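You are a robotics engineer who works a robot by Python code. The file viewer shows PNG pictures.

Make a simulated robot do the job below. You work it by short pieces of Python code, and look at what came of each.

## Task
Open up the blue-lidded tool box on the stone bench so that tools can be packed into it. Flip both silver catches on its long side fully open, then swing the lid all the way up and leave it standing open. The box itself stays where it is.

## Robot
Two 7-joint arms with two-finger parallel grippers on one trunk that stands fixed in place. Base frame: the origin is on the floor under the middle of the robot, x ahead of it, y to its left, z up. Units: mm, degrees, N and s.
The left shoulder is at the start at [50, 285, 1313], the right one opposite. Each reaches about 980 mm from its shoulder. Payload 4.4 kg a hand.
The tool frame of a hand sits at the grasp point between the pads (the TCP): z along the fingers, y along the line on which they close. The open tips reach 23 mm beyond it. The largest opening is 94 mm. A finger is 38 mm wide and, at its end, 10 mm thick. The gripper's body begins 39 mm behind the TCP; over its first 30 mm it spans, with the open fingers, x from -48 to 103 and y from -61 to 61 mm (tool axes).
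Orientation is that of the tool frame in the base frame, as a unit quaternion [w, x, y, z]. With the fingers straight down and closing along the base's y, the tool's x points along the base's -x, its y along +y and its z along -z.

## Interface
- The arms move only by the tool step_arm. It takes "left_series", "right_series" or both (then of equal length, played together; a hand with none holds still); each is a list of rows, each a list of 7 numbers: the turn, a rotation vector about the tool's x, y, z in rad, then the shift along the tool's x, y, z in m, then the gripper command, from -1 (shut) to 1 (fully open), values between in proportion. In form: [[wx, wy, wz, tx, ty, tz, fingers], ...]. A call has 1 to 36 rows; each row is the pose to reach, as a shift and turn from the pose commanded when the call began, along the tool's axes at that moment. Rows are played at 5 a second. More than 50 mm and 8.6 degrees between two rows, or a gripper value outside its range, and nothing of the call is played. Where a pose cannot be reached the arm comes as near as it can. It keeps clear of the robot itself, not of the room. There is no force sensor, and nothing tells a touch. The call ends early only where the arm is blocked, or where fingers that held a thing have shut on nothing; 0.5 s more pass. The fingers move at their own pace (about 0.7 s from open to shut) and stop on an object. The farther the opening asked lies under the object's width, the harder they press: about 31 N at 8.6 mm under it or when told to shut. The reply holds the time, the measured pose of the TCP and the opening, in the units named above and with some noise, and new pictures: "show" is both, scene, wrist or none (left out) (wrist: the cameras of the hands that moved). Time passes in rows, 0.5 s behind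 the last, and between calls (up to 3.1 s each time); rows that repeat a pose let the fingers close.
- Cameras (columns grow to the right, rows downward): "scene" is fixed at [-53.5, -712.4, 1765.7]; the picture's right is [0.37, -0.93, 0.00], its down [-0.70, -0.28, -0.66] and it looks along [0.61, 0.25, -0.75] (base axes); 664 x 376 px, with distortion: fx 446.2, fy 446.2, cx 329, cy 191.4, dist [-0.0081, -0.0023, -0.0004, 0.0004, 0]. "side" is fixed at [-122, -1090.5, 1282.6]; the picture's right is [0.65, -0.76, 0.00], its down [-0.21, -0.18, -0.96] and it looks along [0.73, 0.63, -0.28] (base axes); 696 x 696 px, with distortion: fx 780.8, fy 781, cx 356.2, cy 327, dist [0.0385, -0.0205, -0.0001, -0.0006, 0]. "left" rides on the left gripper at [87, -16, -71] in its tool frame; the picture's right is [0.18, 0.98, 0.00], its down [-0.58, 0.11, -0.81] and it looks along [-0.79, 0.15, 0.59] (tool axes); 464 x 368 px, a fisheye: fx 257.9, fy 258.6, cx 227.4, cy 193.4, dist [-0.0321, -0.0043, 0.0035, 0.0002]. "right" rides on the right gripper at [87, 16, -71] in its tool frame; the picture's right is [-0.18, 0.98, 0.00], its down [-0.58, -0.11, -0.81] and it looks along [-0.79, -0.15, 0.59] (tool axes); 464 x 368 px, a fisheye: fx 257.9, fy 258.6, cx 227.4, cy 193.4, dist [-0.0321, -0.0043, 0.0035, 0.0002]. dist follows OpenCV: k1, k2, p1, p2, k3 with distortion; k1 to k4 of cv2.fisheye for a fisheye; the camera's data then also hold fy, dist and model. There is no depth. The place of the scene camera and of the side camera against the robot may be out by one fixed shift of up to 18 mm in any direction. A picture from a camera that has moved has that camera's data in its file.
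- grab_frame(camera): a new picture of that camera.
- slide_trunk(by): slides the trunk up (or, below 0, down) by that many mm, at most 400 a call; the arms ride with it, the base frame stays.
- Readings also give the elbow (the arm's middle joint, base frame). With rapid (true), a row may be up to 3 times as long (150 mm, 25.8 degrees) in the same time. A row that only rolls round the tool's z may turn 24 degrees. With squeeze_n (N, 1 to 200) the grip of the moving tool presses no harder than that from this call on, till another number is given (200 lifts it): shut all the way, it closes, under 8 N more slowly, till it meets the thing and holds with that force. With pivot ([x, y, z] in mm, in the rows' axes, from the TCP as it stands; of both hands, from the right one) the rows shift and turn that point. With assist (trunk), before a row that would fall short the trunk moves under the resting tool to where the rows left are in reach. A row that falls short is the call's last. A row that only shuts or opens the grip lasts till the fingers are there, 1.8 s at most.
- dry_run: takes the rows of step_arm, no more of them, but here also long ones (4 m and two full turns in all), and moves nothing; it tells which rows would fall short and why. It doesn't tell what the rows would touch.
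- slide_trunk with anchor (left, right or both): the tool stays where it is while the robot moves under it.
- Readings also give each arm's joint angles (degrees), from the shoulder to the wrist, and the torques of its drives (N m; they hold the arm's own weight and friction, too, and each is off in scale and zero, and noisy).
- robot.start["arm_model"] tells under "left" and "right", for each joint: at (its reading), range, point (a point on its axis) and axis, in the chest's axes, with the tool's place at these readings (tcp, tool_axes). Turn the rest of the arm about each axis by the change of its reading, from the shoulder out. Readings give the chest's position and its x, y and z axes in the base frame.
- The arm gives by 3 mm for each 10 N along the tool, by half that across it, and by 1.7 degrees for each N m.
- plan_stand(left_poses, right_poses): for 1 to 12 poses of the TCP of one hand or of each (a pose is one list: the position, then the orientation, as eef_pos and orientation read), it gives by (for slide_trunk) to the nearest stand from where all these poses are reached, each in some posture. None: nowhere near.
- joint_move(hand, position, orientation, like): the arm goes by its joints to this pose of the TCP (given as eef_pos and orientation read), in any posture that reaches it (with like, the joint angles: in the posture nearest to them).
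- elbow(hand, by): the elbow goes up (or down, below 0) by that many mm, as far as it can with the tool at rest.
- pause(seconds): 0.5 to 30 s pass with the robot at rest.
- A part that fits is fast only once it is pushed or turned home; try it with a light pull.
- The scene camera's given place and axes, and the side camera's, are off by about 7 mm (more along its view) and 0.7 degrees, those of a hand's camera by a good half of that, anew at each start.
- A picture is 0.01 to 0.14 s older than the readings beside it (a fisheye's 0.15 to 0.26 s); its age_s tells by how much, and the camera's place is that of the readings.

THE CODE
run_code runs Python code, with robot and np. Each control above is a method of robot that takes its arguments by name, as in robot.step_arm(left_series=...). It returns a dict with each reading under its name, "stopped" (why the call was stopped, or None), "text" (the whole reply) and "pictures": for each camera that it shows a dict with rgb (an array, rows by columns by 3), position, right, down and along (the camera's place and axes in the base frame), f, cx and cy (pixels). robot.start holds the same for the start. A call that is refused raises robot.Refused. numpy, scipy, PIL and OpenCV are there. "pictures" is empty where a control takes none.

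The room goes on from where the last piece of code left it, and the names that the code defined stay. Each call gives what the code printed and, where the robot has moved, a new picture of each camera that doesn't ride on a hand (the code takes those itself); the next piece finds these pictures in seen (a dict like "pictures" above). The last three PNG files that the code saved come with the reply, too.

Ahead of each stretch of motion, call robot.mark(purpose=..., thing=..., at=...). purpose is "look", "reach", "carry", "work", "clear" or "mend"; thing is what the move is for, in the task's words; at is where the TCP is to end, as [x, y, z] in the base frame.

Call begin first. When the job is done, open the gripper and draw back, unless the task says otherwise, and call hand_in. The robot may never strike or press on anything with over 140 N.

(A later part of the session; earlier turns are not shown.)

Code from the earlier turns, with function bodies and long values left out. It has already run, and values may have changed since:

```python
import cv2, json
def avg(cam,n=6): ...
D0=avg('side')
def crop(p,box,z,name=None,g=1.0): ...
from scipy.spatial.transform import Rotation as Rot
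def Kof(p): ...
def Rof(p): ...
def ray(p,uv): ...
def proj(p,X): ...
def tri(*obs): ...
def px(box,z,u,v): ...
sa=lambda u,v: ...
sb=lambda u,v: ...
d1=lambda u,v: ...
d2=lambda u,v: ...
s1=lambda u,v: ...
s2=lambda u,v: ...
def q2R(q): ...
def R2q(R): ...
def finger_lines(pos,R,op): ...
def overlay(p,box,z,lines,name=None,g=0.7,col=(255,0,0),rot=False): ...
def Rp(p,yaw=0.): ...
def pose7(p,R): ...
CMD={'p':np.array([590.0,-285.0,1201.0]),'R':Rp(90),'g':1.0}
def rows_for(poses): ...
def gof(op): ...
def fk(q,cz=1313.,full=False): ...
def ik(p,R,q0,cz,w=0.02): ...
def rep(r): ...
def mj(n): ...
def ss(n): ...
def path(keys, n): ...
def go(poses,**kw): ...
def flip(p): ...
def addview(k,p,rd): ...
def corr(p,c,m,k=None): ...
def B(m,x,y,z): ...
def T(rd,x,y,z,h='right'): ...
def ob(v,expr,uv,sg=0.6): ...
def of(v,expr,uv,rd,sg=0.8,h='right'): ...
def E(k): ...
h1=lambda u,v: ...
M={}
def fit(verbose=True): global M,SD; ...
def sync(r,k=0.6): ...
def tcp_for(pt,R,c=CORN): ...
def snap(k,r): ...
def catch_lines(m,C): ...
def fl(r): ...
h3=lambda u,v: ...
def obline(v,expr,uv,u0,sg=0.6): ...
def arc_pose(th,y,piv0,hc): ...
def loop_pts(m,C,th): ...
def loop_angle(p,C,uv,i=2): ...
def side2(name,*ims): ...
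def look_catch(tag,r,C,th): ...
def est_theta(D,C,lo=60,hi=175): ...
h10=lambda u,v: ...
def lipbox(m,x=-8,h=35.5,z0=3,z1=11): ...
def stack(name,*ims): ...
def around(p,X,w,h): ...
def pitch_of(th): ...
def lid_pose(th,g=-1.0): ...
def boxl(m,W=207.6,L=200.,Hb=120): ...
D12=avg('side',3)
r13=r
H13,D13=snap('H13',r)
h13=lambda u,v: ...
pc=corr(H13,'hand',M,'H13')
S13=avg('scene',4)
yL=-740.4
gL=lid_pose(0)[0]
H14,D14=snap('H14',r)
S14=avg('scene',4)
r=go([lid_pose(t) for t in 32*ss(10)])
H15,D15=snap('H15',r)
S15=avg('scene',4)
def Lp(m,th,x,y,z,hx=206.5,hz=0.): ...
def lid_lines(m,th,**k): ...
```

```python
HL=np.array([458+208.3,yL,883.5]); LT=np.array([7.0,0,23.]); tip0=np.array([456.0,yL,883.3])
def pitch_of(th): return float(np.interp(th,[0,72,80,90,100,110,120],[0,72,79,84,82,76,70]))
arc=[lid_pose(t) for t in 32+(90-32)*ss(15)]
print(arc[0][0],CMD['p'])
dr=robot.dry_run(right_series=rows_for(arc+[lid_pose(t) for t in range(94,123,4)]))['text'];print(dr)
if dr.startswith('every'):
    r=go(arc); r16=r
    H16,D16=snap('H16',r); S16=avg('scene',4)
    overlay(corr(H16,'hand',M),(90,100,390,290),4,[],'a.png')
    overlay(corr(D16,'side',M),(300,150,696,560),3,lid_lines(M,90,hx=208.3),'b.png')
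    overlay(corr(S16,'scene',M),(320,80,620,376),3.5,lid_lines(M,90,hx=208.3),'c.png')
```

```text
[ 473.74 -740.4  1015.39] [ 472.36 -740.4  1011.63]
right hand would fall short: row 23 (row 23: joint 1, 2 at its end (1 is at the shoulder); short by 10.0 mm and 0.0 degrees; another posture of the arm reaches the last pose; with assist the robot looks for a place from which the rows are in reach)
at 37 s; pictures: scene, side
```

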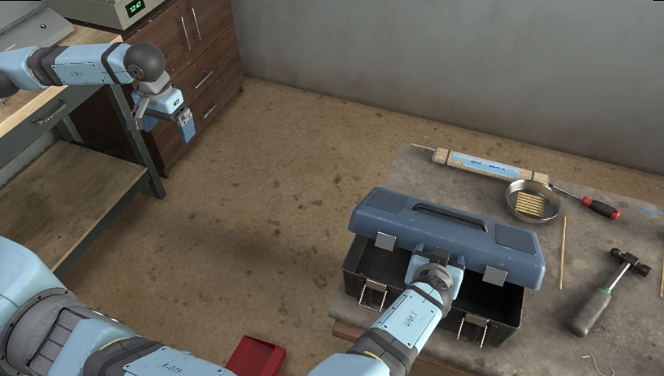

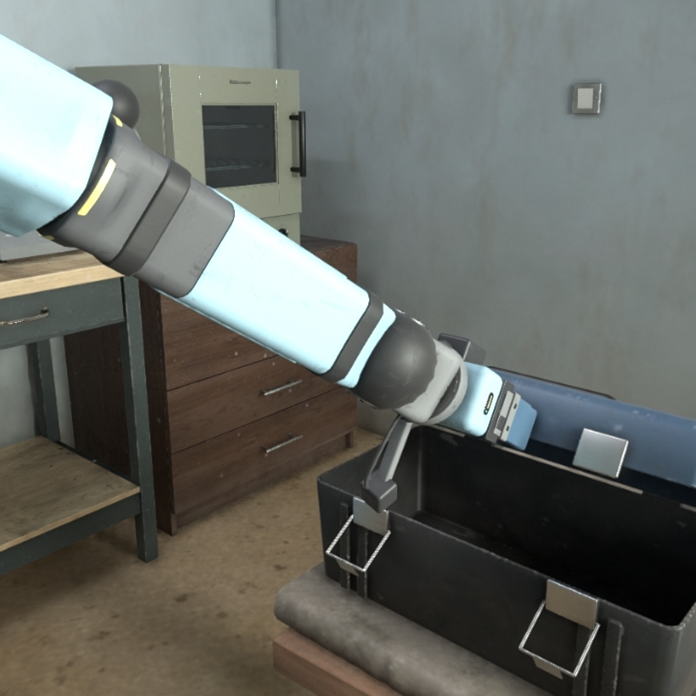

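```python
r=go(arc); r16=r
def look_lid(tag,r,th):
    H,D=snap(tag,r); S=avg('scene',4)
    overlay(corr(H,'hand',M),(90,100,390,290),4,[],'a.png')
    overlay(corr(D,'side',M),(300,150,696,560),3,lid_lines(M,th,hx=208.3),'b.png')
    overlay(corr(S,'scene',M),(320,80,620,376),3.5,lid_lines(M,th,hx=208.3),'c.png')
    return H,D,S
H16,D16,S16=look_lid('H16',r,90)
```

```text
t 40.7 stop None pos [669.8, -738.8, 1117.9] err [-0.86  1.6   0.49] roterr [ 0.12  0.27 -0.11] open 69.5
  q [-47.7, 144.5, -9.0, 44.6, -12.9, 75.5, 148.8] tau [22.36, 12.73, 3.25, -14.01, 0.61, 0.65, -0.03] elbow [313.5, -532.3, 1328.7] chest [-0.1, -0.5, 1113.1]
at 41 s; pictures: scene, side, a.png, b.png, c.png
```

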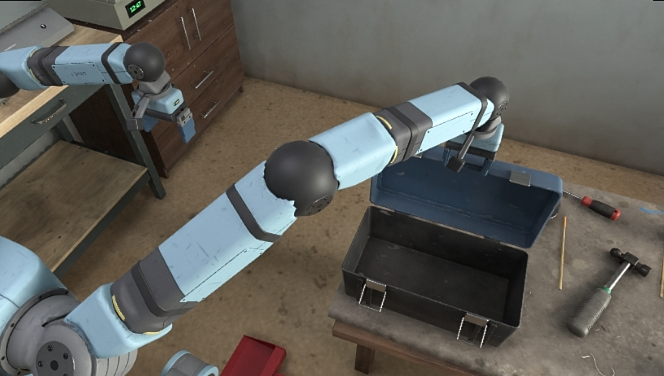

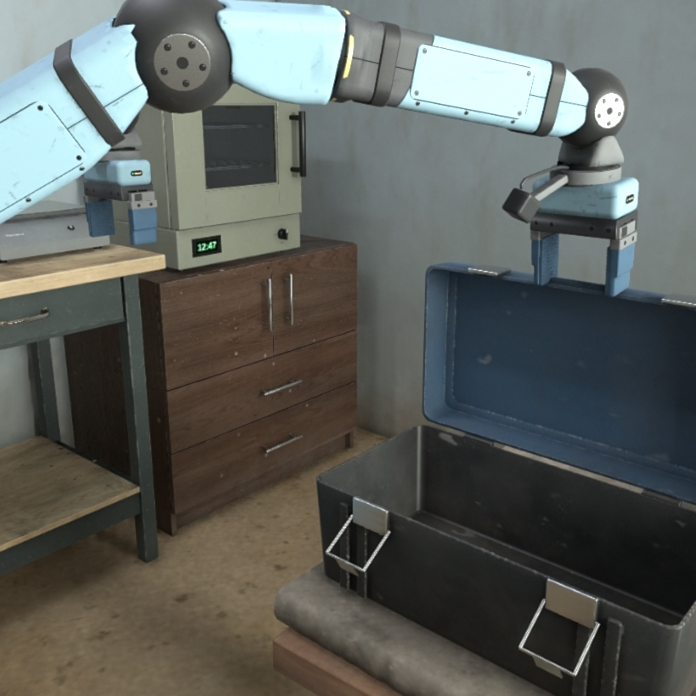

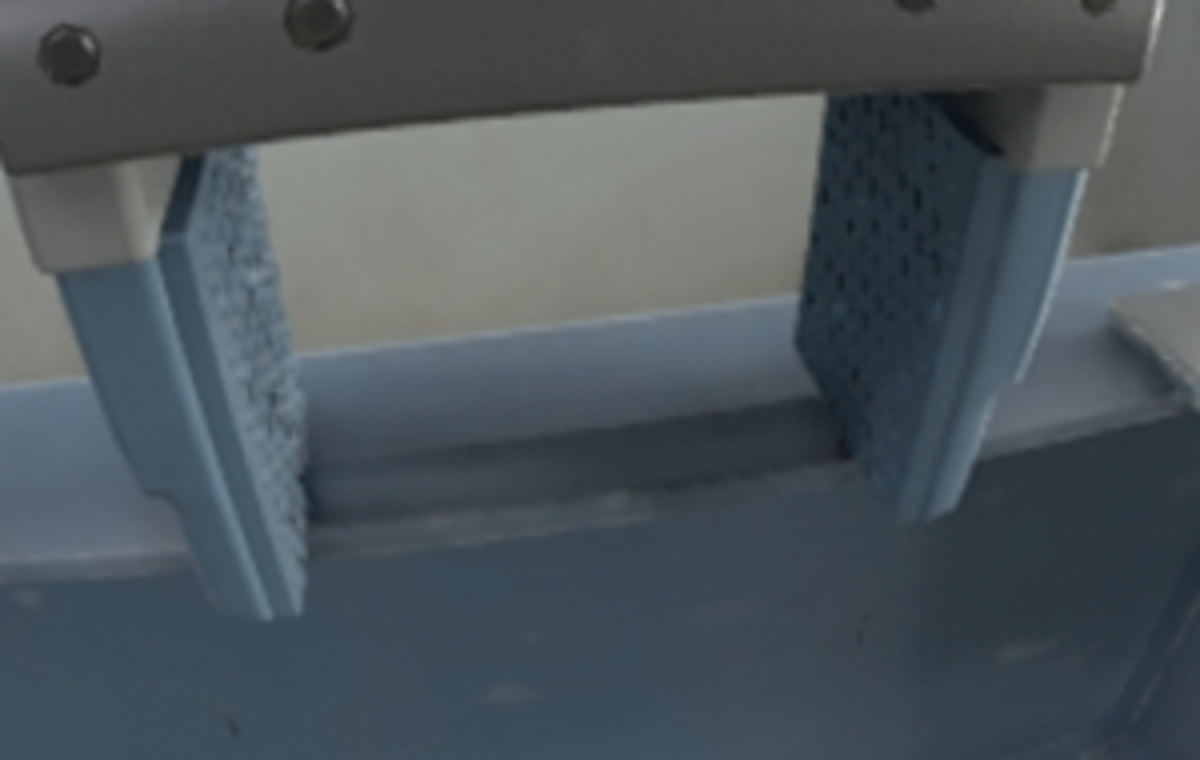

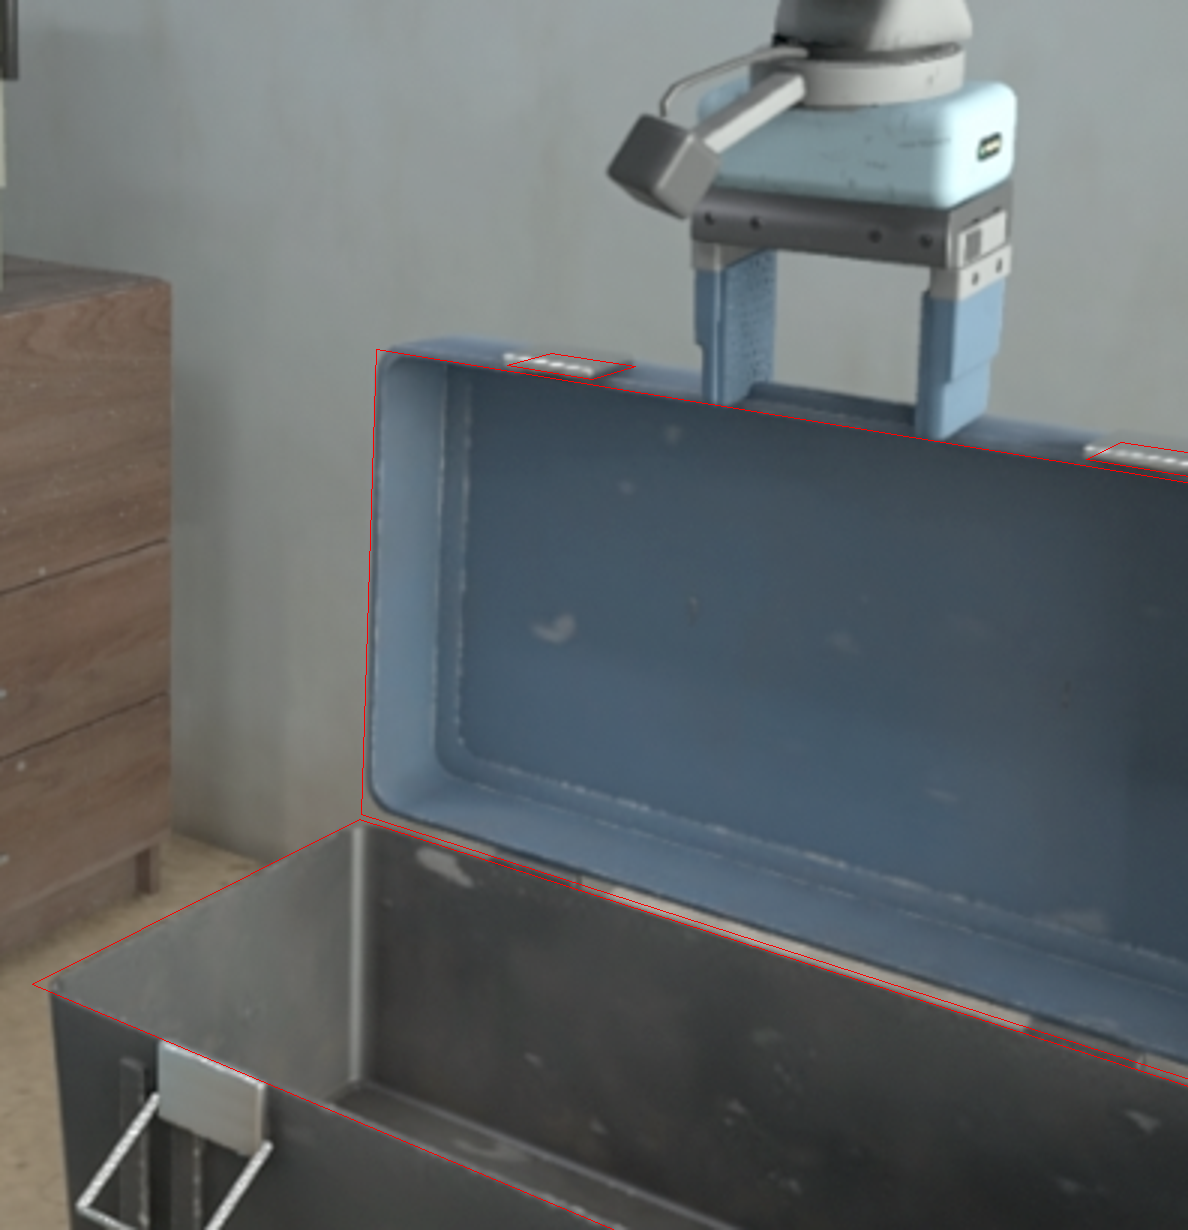

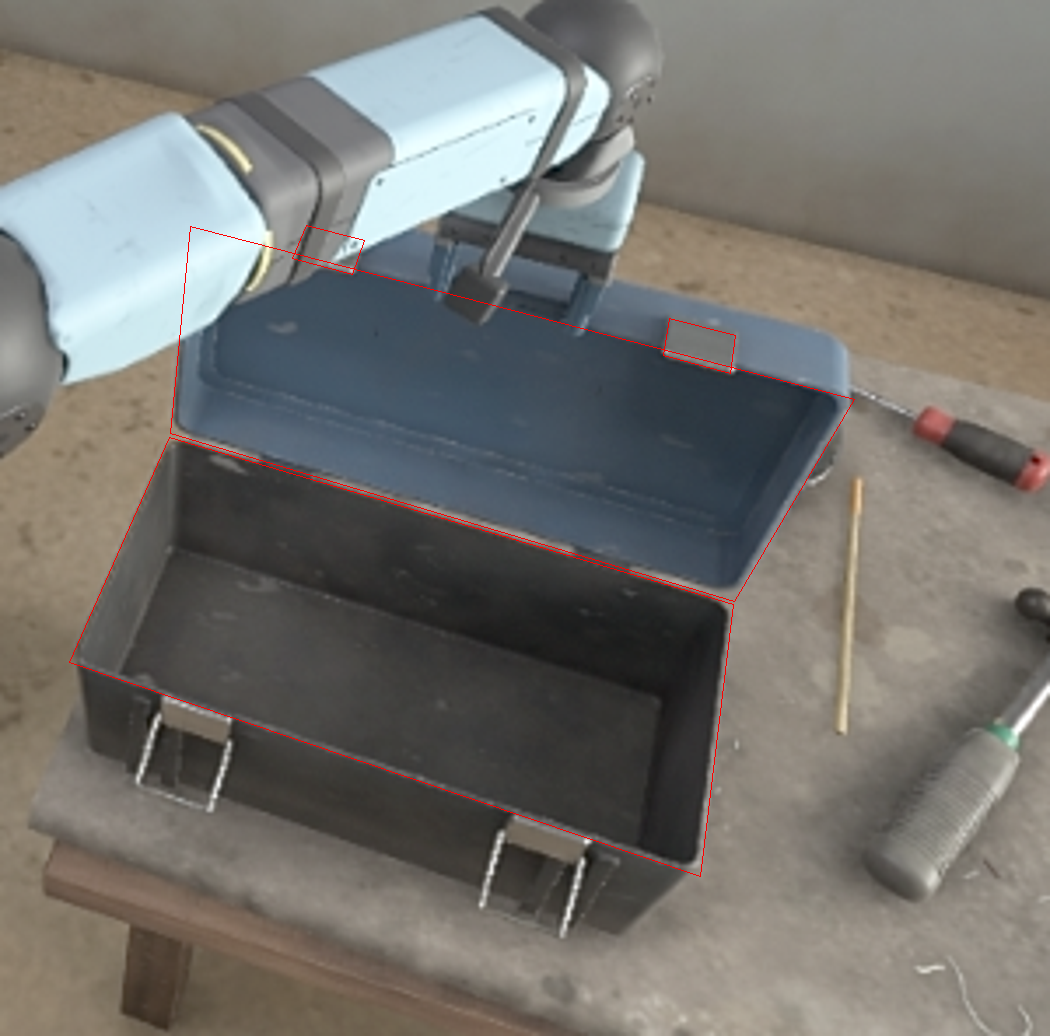

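```python
def shift(Da,Db,box):
    x0,y0,x1,y1=box; a=cv2.cvtColor(Da['rgb'],cv2.COLOR_RGB2GRAY).astype(np.float32); b=cv2.cvtColor(Db['rgb'],cv2.COLOR_RGB2GRAY).astype(np.float32)
    m=16; res=cv2.matchTemplate(b[y0-m:y1+m,x0-m:x1+m],a[y0:y1,x0:x1],cv2.TM_CCOEFF_NORMED); j,i=np.unravel_index(res.argmax(),res.shape)
    def sub(u,v,w): return 0.5*(u-w)/(u-2*v+w)
    if 0<i<2*m and 0<j<2*m: return np.array([i-m+sub(*res[j,i-1:i+2]),j-m+sub(*res[j-1:j+2,i])])
    return np.array([i-m,j-m],float)
BB=(520,575,630,675); BA=(320,495,395,580)
print('box since 32 deg',shift(D15,D16,BB),' since catches',shift(D12,D16,(520,603,630,675)))
th=90
for nxt in(95,98,101,104,107,110,113,116):
    r=go([lid_pose(th+(nxt-th)*u) for u in((0.3,0.75,1) if nxt-th>3 else(0.5,1))]); th=nxt
    Dn=avg('side',3); sh=shift(D16,Dn,BB); print(th,'box shift px',sh,shift(D16,Dn,BA))
    if np.linalg.norm(sh)>0.5 or r['stopped'] or r['right_opening']<66 or abs(r['right_eef_pos'][0]-CMD['p'][0])>3: break
r17=r
H17,D17,S17=look_lid('H17',r,th)
```

```text
box since 32 deg [-0.06 -0.83]  since catches [ 0.83 -0.72]
t 41.6 stop None pos [687.0, -739.3, 1116.0] err [-1.57  1.1  -0.7 ] roterr [0.   0.58 0.  ] open 69.9
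  q [-51.4, 143.6, -3.6, 39.3, -15.6, 77.5, 149.8] tau [22.12, 11.63, 2.98, -13.33, 0.44, 0.44, 0.01] elbow [327.7, -532.9, 1308.7] chest [-0.1, -0.4, 1113.6]
95 box shift px [-0.   -0.03] [-0. -0.]
t 42.4 stop None pos [700.1, -739.0, 1116.8] err [0.83 1.4  1.3 ] roterr [0.   0.26 0.  ] open 69.9
  q [-53.9, 143.9, -2.4, 35.8, -14.6, 78.1, 149.4] tau [24.17, 10.43, 3.11, -13.26, 0.4, 0.57, -0.05] elbow [335.4, -532.7, 1297.6] chest [0.0, -0.4, 1113.6]
98 box shift px [-0.   -0.06] [-0.01 -0.  ]
t 43.2 stop None pos [709.4, -739.3, 1114.4] err [-0.31  1.1   0.64] roterr [0.   0.45 0.  ] open 69.9
  q [-56.2, 144.1, -1.4, 32.7, -13.7, 78.7, 149.1] tau [23.46, 10.8, 3.04, -13.71, 0.49, 0.78, -0.06] elbow [345.8, -532.0, 1282.6] chest [-0.2, -0.5, 1113.6]
101 box shift px [-0.   -0.07] [-0.01  0.  ]
t 44.0 stop None pos [720.2, -738.1, 1112.8] err [0.48 2.3  1.31] roterr [-0.11  0.19 -0.01] open 69.8
  q [-57.9, 144.2, -0.2, 30.6, -12.7, 77.8, 148.9] tau [25.11, 9.27, 1.97, -13.16, 0.59, 0.86, -0.11] elbow [348.5, -530.8, 1274.9] chest [0.1, -0.4, 1113.5]
104 box shift px [-0.01 -0.09] [-0.01  0.  ]
t 44.8 stop None pos [727.2, -739.1, 1110.3] err [-2.38  1.3   1.67] roterr [0.   0.61 0.  ] open 69.8
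  q [-59.6, 144.3, 0.7, 28.4, -11.8, 77.4, 148.6] tau [24.02, 9.83, 2.53, -13.01, 0.93, 0.07, 0.01] elbow [356.7, -529.9, 1266.3] chest [-0.5, -0.4, 1113.6]
107 box shift px [ 1.01 -4.48] [ 0.99 -3.72]
at 45 s; pictures: scene, side, a.png, b.png, c.png
```

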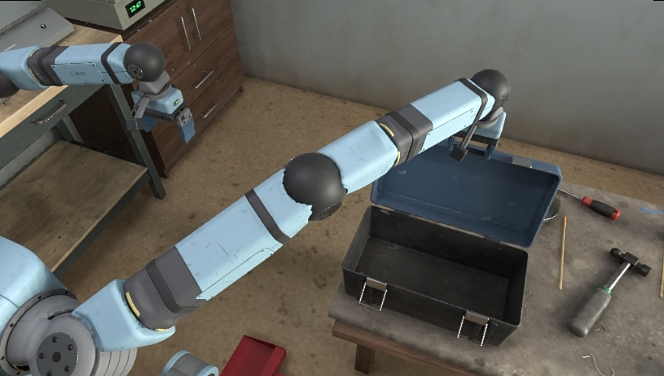

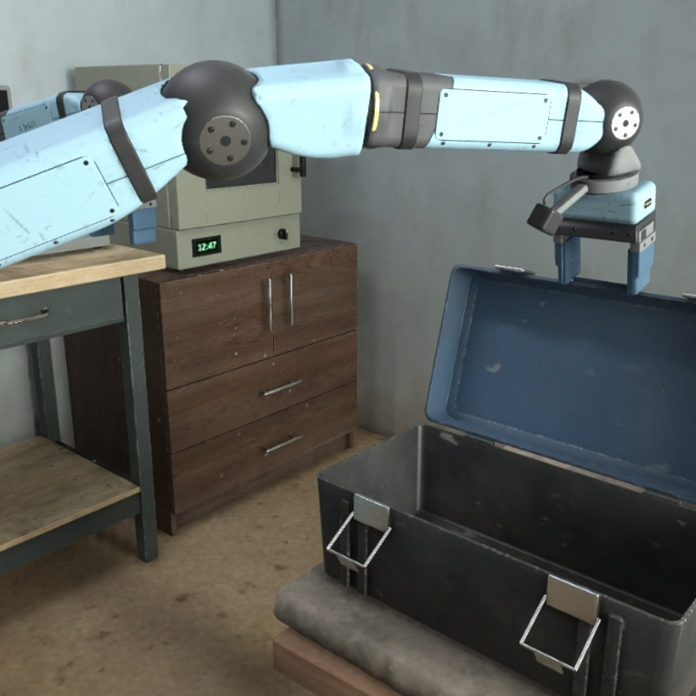

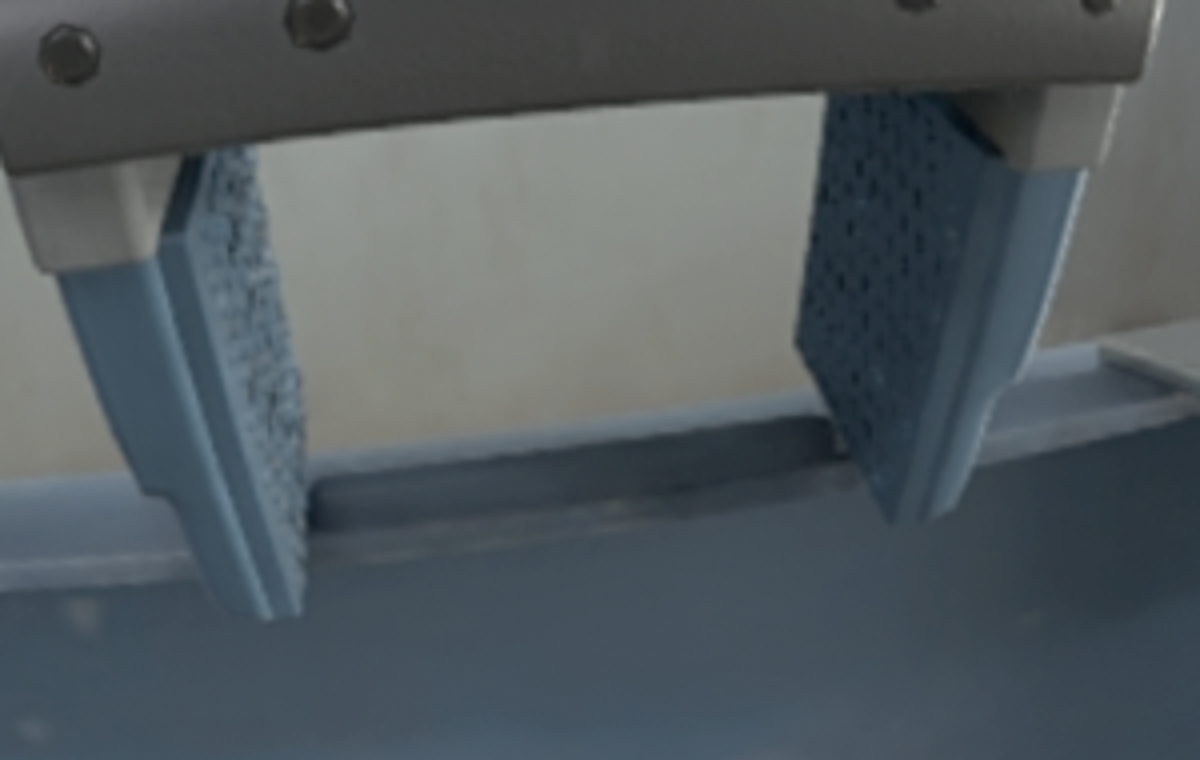

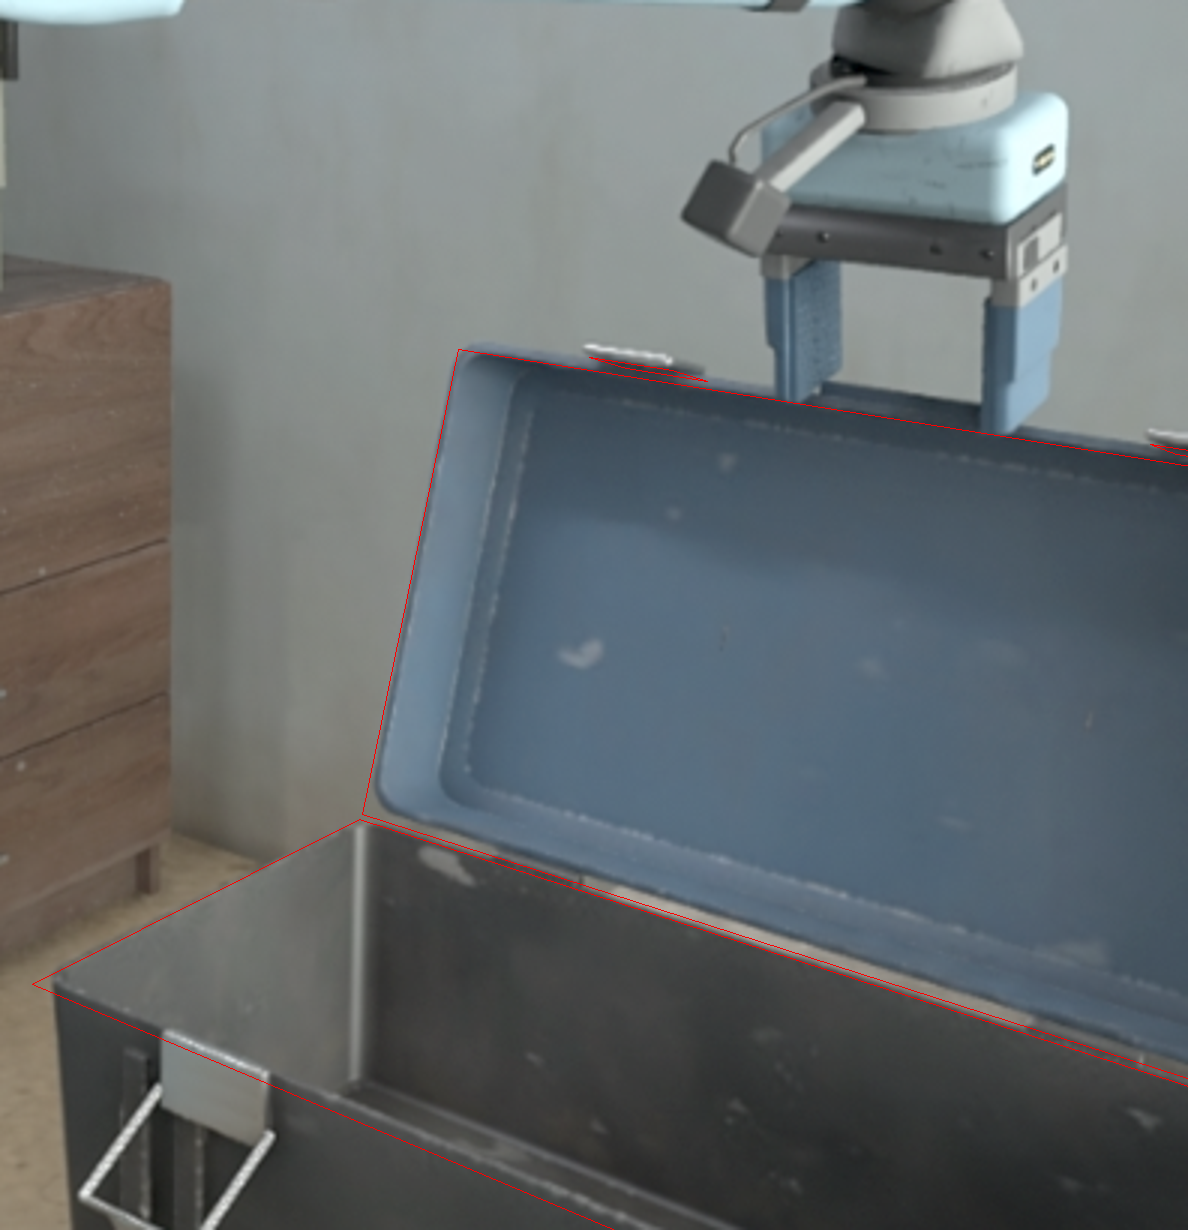

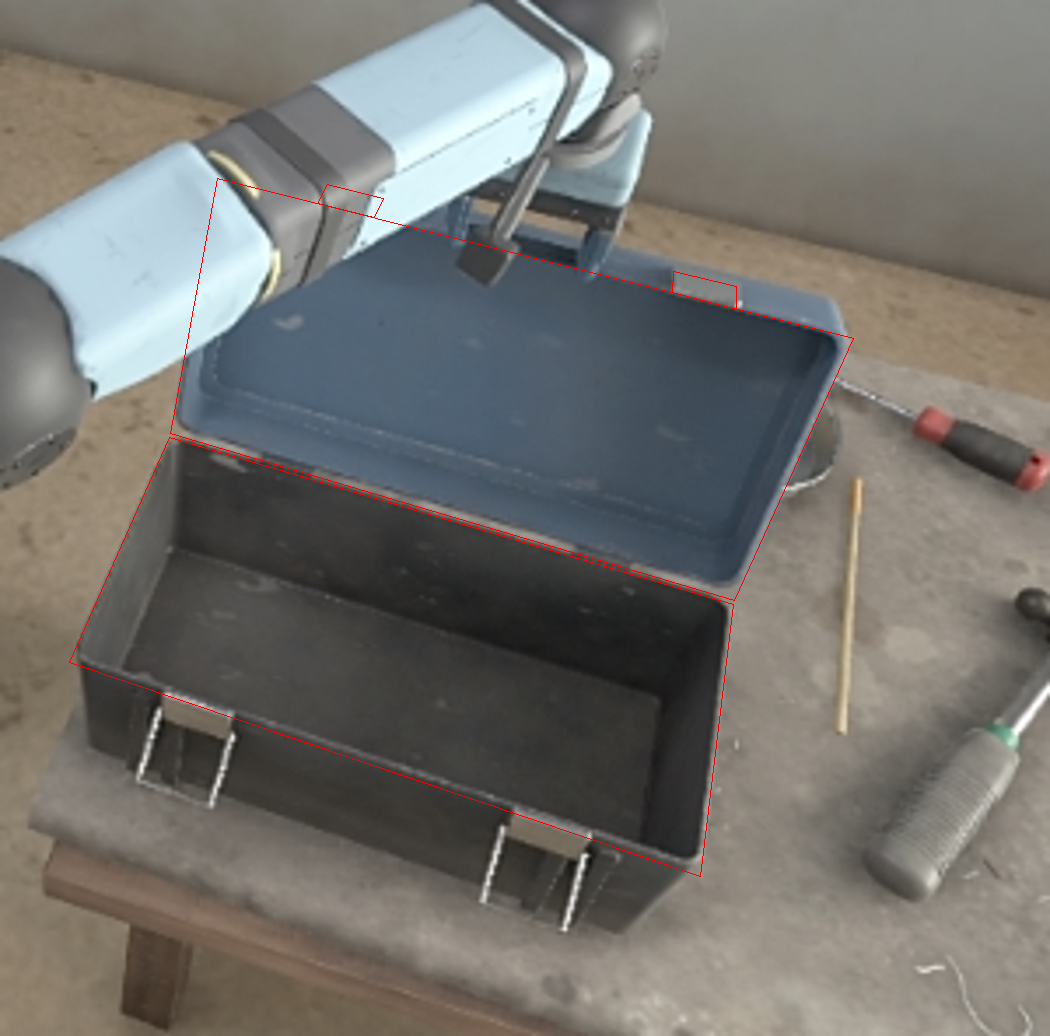

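```python
r=go([lid_pose(106.1),lid_pose(105.1)])
Dn=avg('side',3); print('box shift px',shift(D16,Dn,BB),shift(D16,Dn,BA))
D18=Dn
p0=CMD['p'].copy(); Rr=CMD['R']
end=np.array([560,-690,1200.])
CMD['g']=1.0
away=[(p0,Rr,1.0)]+path([(p0+[-14,0,26],Rr,1.0),(p0+[-65,12,62],Rr,1.0),(end,Rp(76),1.0)],11)
CMD['g']=-1.0
for a in away: print(a[0])
print(robot.dry_run(right_series=rows_for(away))['text'])
```

```text
t 45.6 stop None pos [722.2, -739.5, 1111.7] err [-1.15  0.9   1.19] roterr [ 0.   -0.19  0.  ] open 69.8
  q [-57.8, 144.1, 0.0, 30.9, -12.4, 76.5, 148.8] tau [23.17, 9.33, 1.91, -13.74, 0.07, 1.23, 0.05] elbow [346.7, -530.4, 1279.2] chest [0.0, -0.4, 1113.6]
box shift px [-0.02 -0.1 ] [-0.03 -0.01]
[ 723.35 -740.4  1110.51]
[ 721.36 -740.52 1114.85]
[ 715.59 -740.7  1126.51]
[ 704.79 -739.86 1142.13]
[ 686.94 -736.35 1157.4 ]
[ 663.58 -730.01 1170.19]
[ 638.61 -721.79 1180.18]
[ 614.6  -712.78 1187.61]
[ 593.14 -704.08 1192.98]
[ 575.81 -696.77 1196.76]
[ 564.22 -691.81 1199.14]
[ 560. -690. 1200.]
every row is in reach
at 46 s; pictures: scene, side
```

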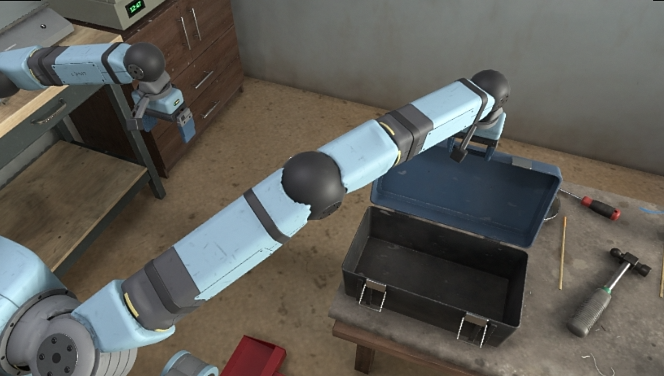

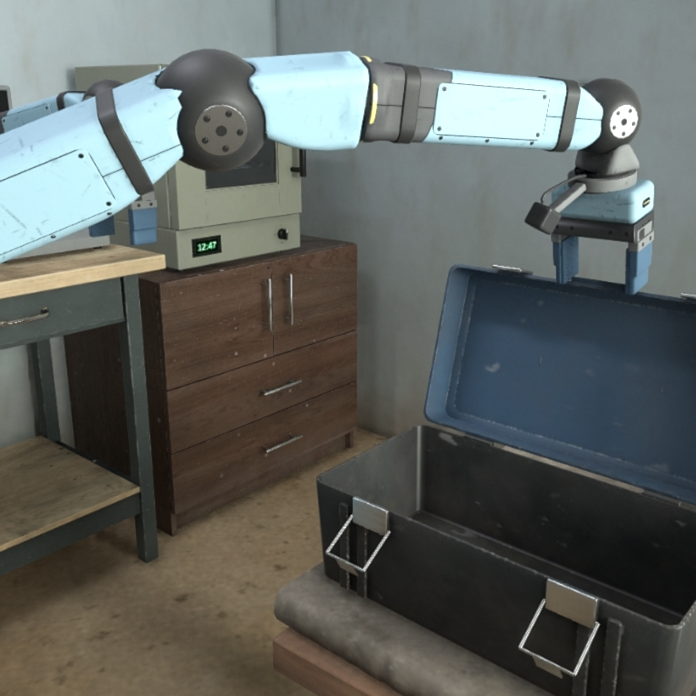

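```python
robot.mark(purpose='clear',thing='blue lid of the tool box',at=[float(v) for v in end])
r=go(away)
H19,D19,S19=look_lid('H19',r,105)
print('box shift px',shift(D16,D19,BB),shift(D16,D19,BA),'lid shift px',shift(D18,D19,(425,255,520,400)))
print('since start (ribs)',shift(D0,D19,(600,615,630,675)))
print('catches',est_theta(D19,M['cy']),est_theta(D19,-M['cy']))
crop(H19,(0,0,464,368),2.5,'a.png',0.7)
```

```text
t 48.5 stop None pos [559.3, -688.2, 1201.2] err [-0.7  1.8  1.2] roterr [ 0.   -0.01  0.  ] open 93.9
  q [-14.6, 141.9, -14.0, 77.2, -27.0, 64.7, 159.2] tau [13.33, 16.0, 5.74, -14.85, -0.14, -0.08, -0.02] elbow [152.7, -547.9, 1424.6] chest [1.2, 0.3, 1112.7]
box shift px [-0.01 -0.12] [-0.07 -0.08] lid shift px [-0.04 -0.01]
since start (ribs) [ 0.44 -0.78]
catches (247.28, 121.5) (144.72, 123.5)
at 49 s; pictures: scene, side, b.png, c.png, a.png
```

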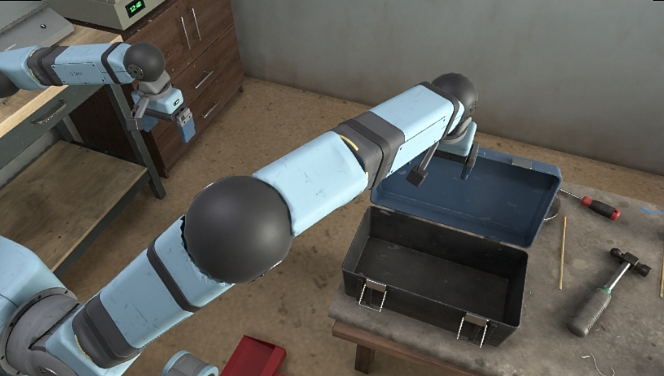

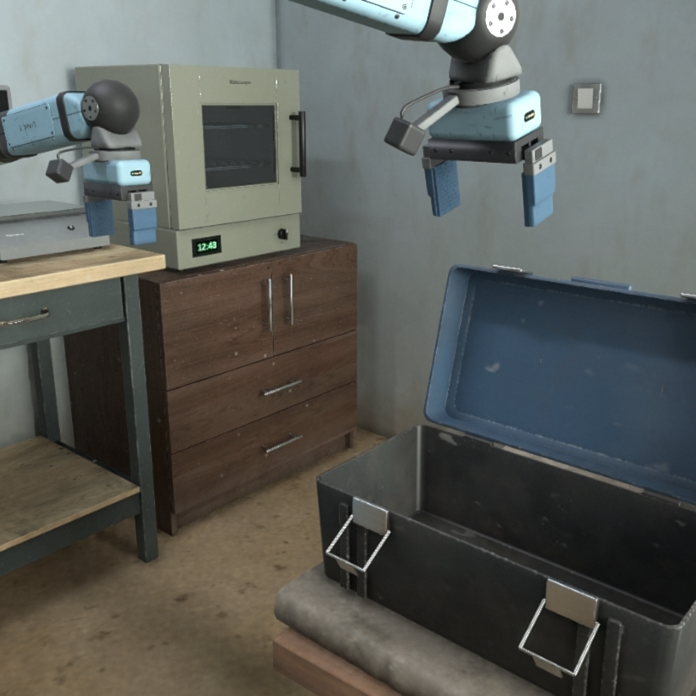

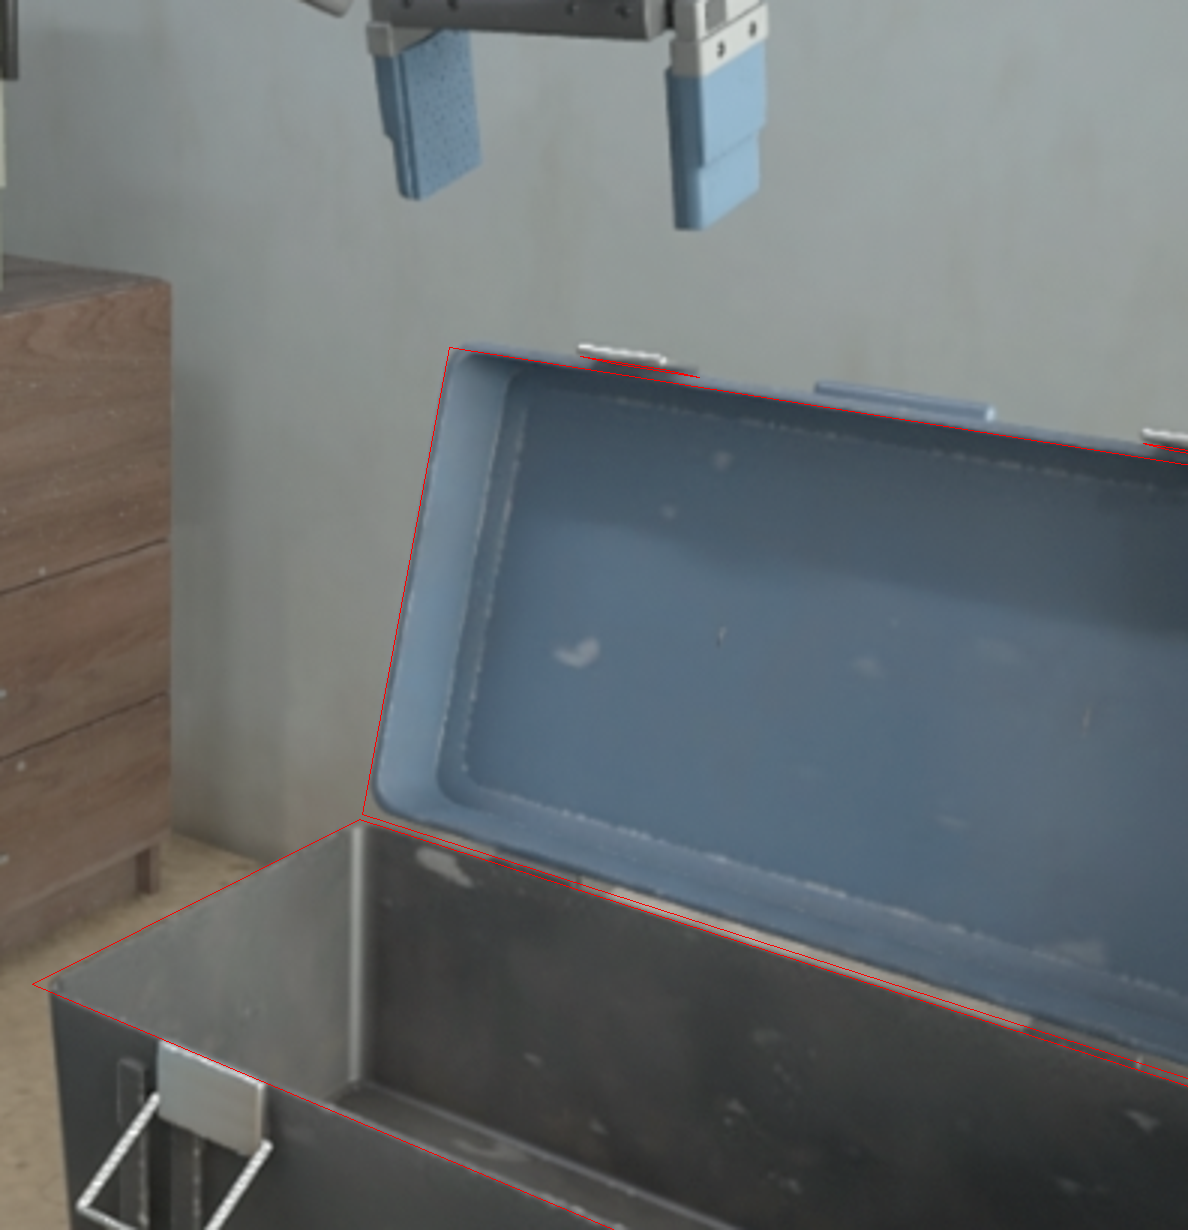

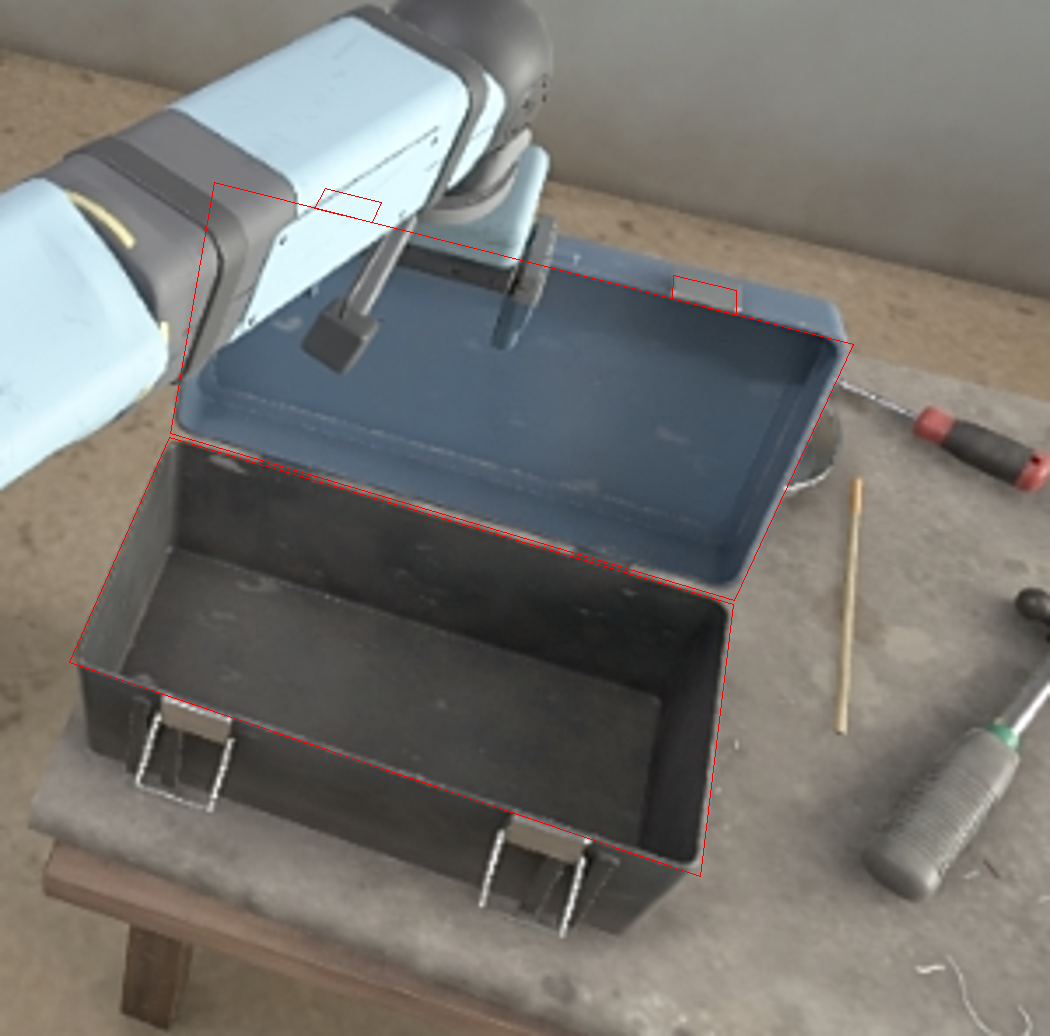

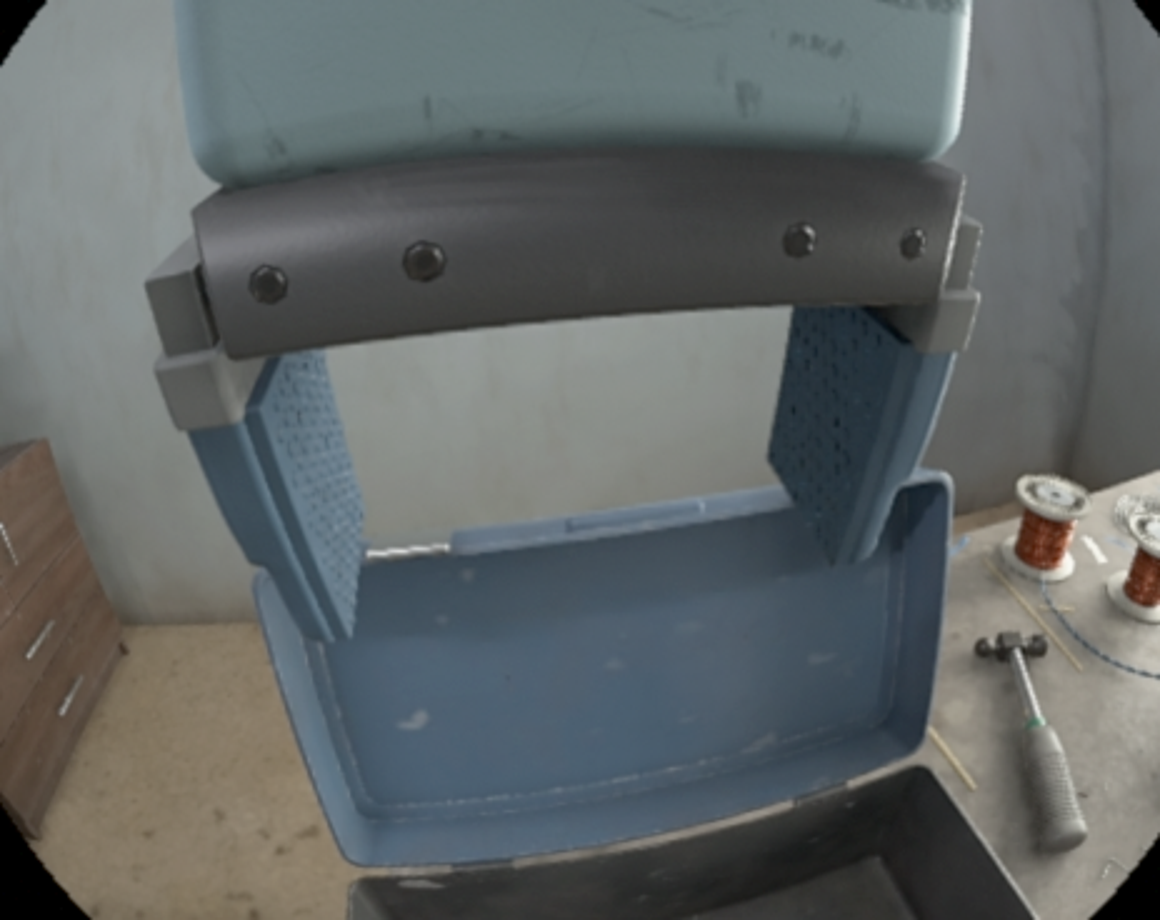

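Request:
hand_in()

```text
Handed in.
```

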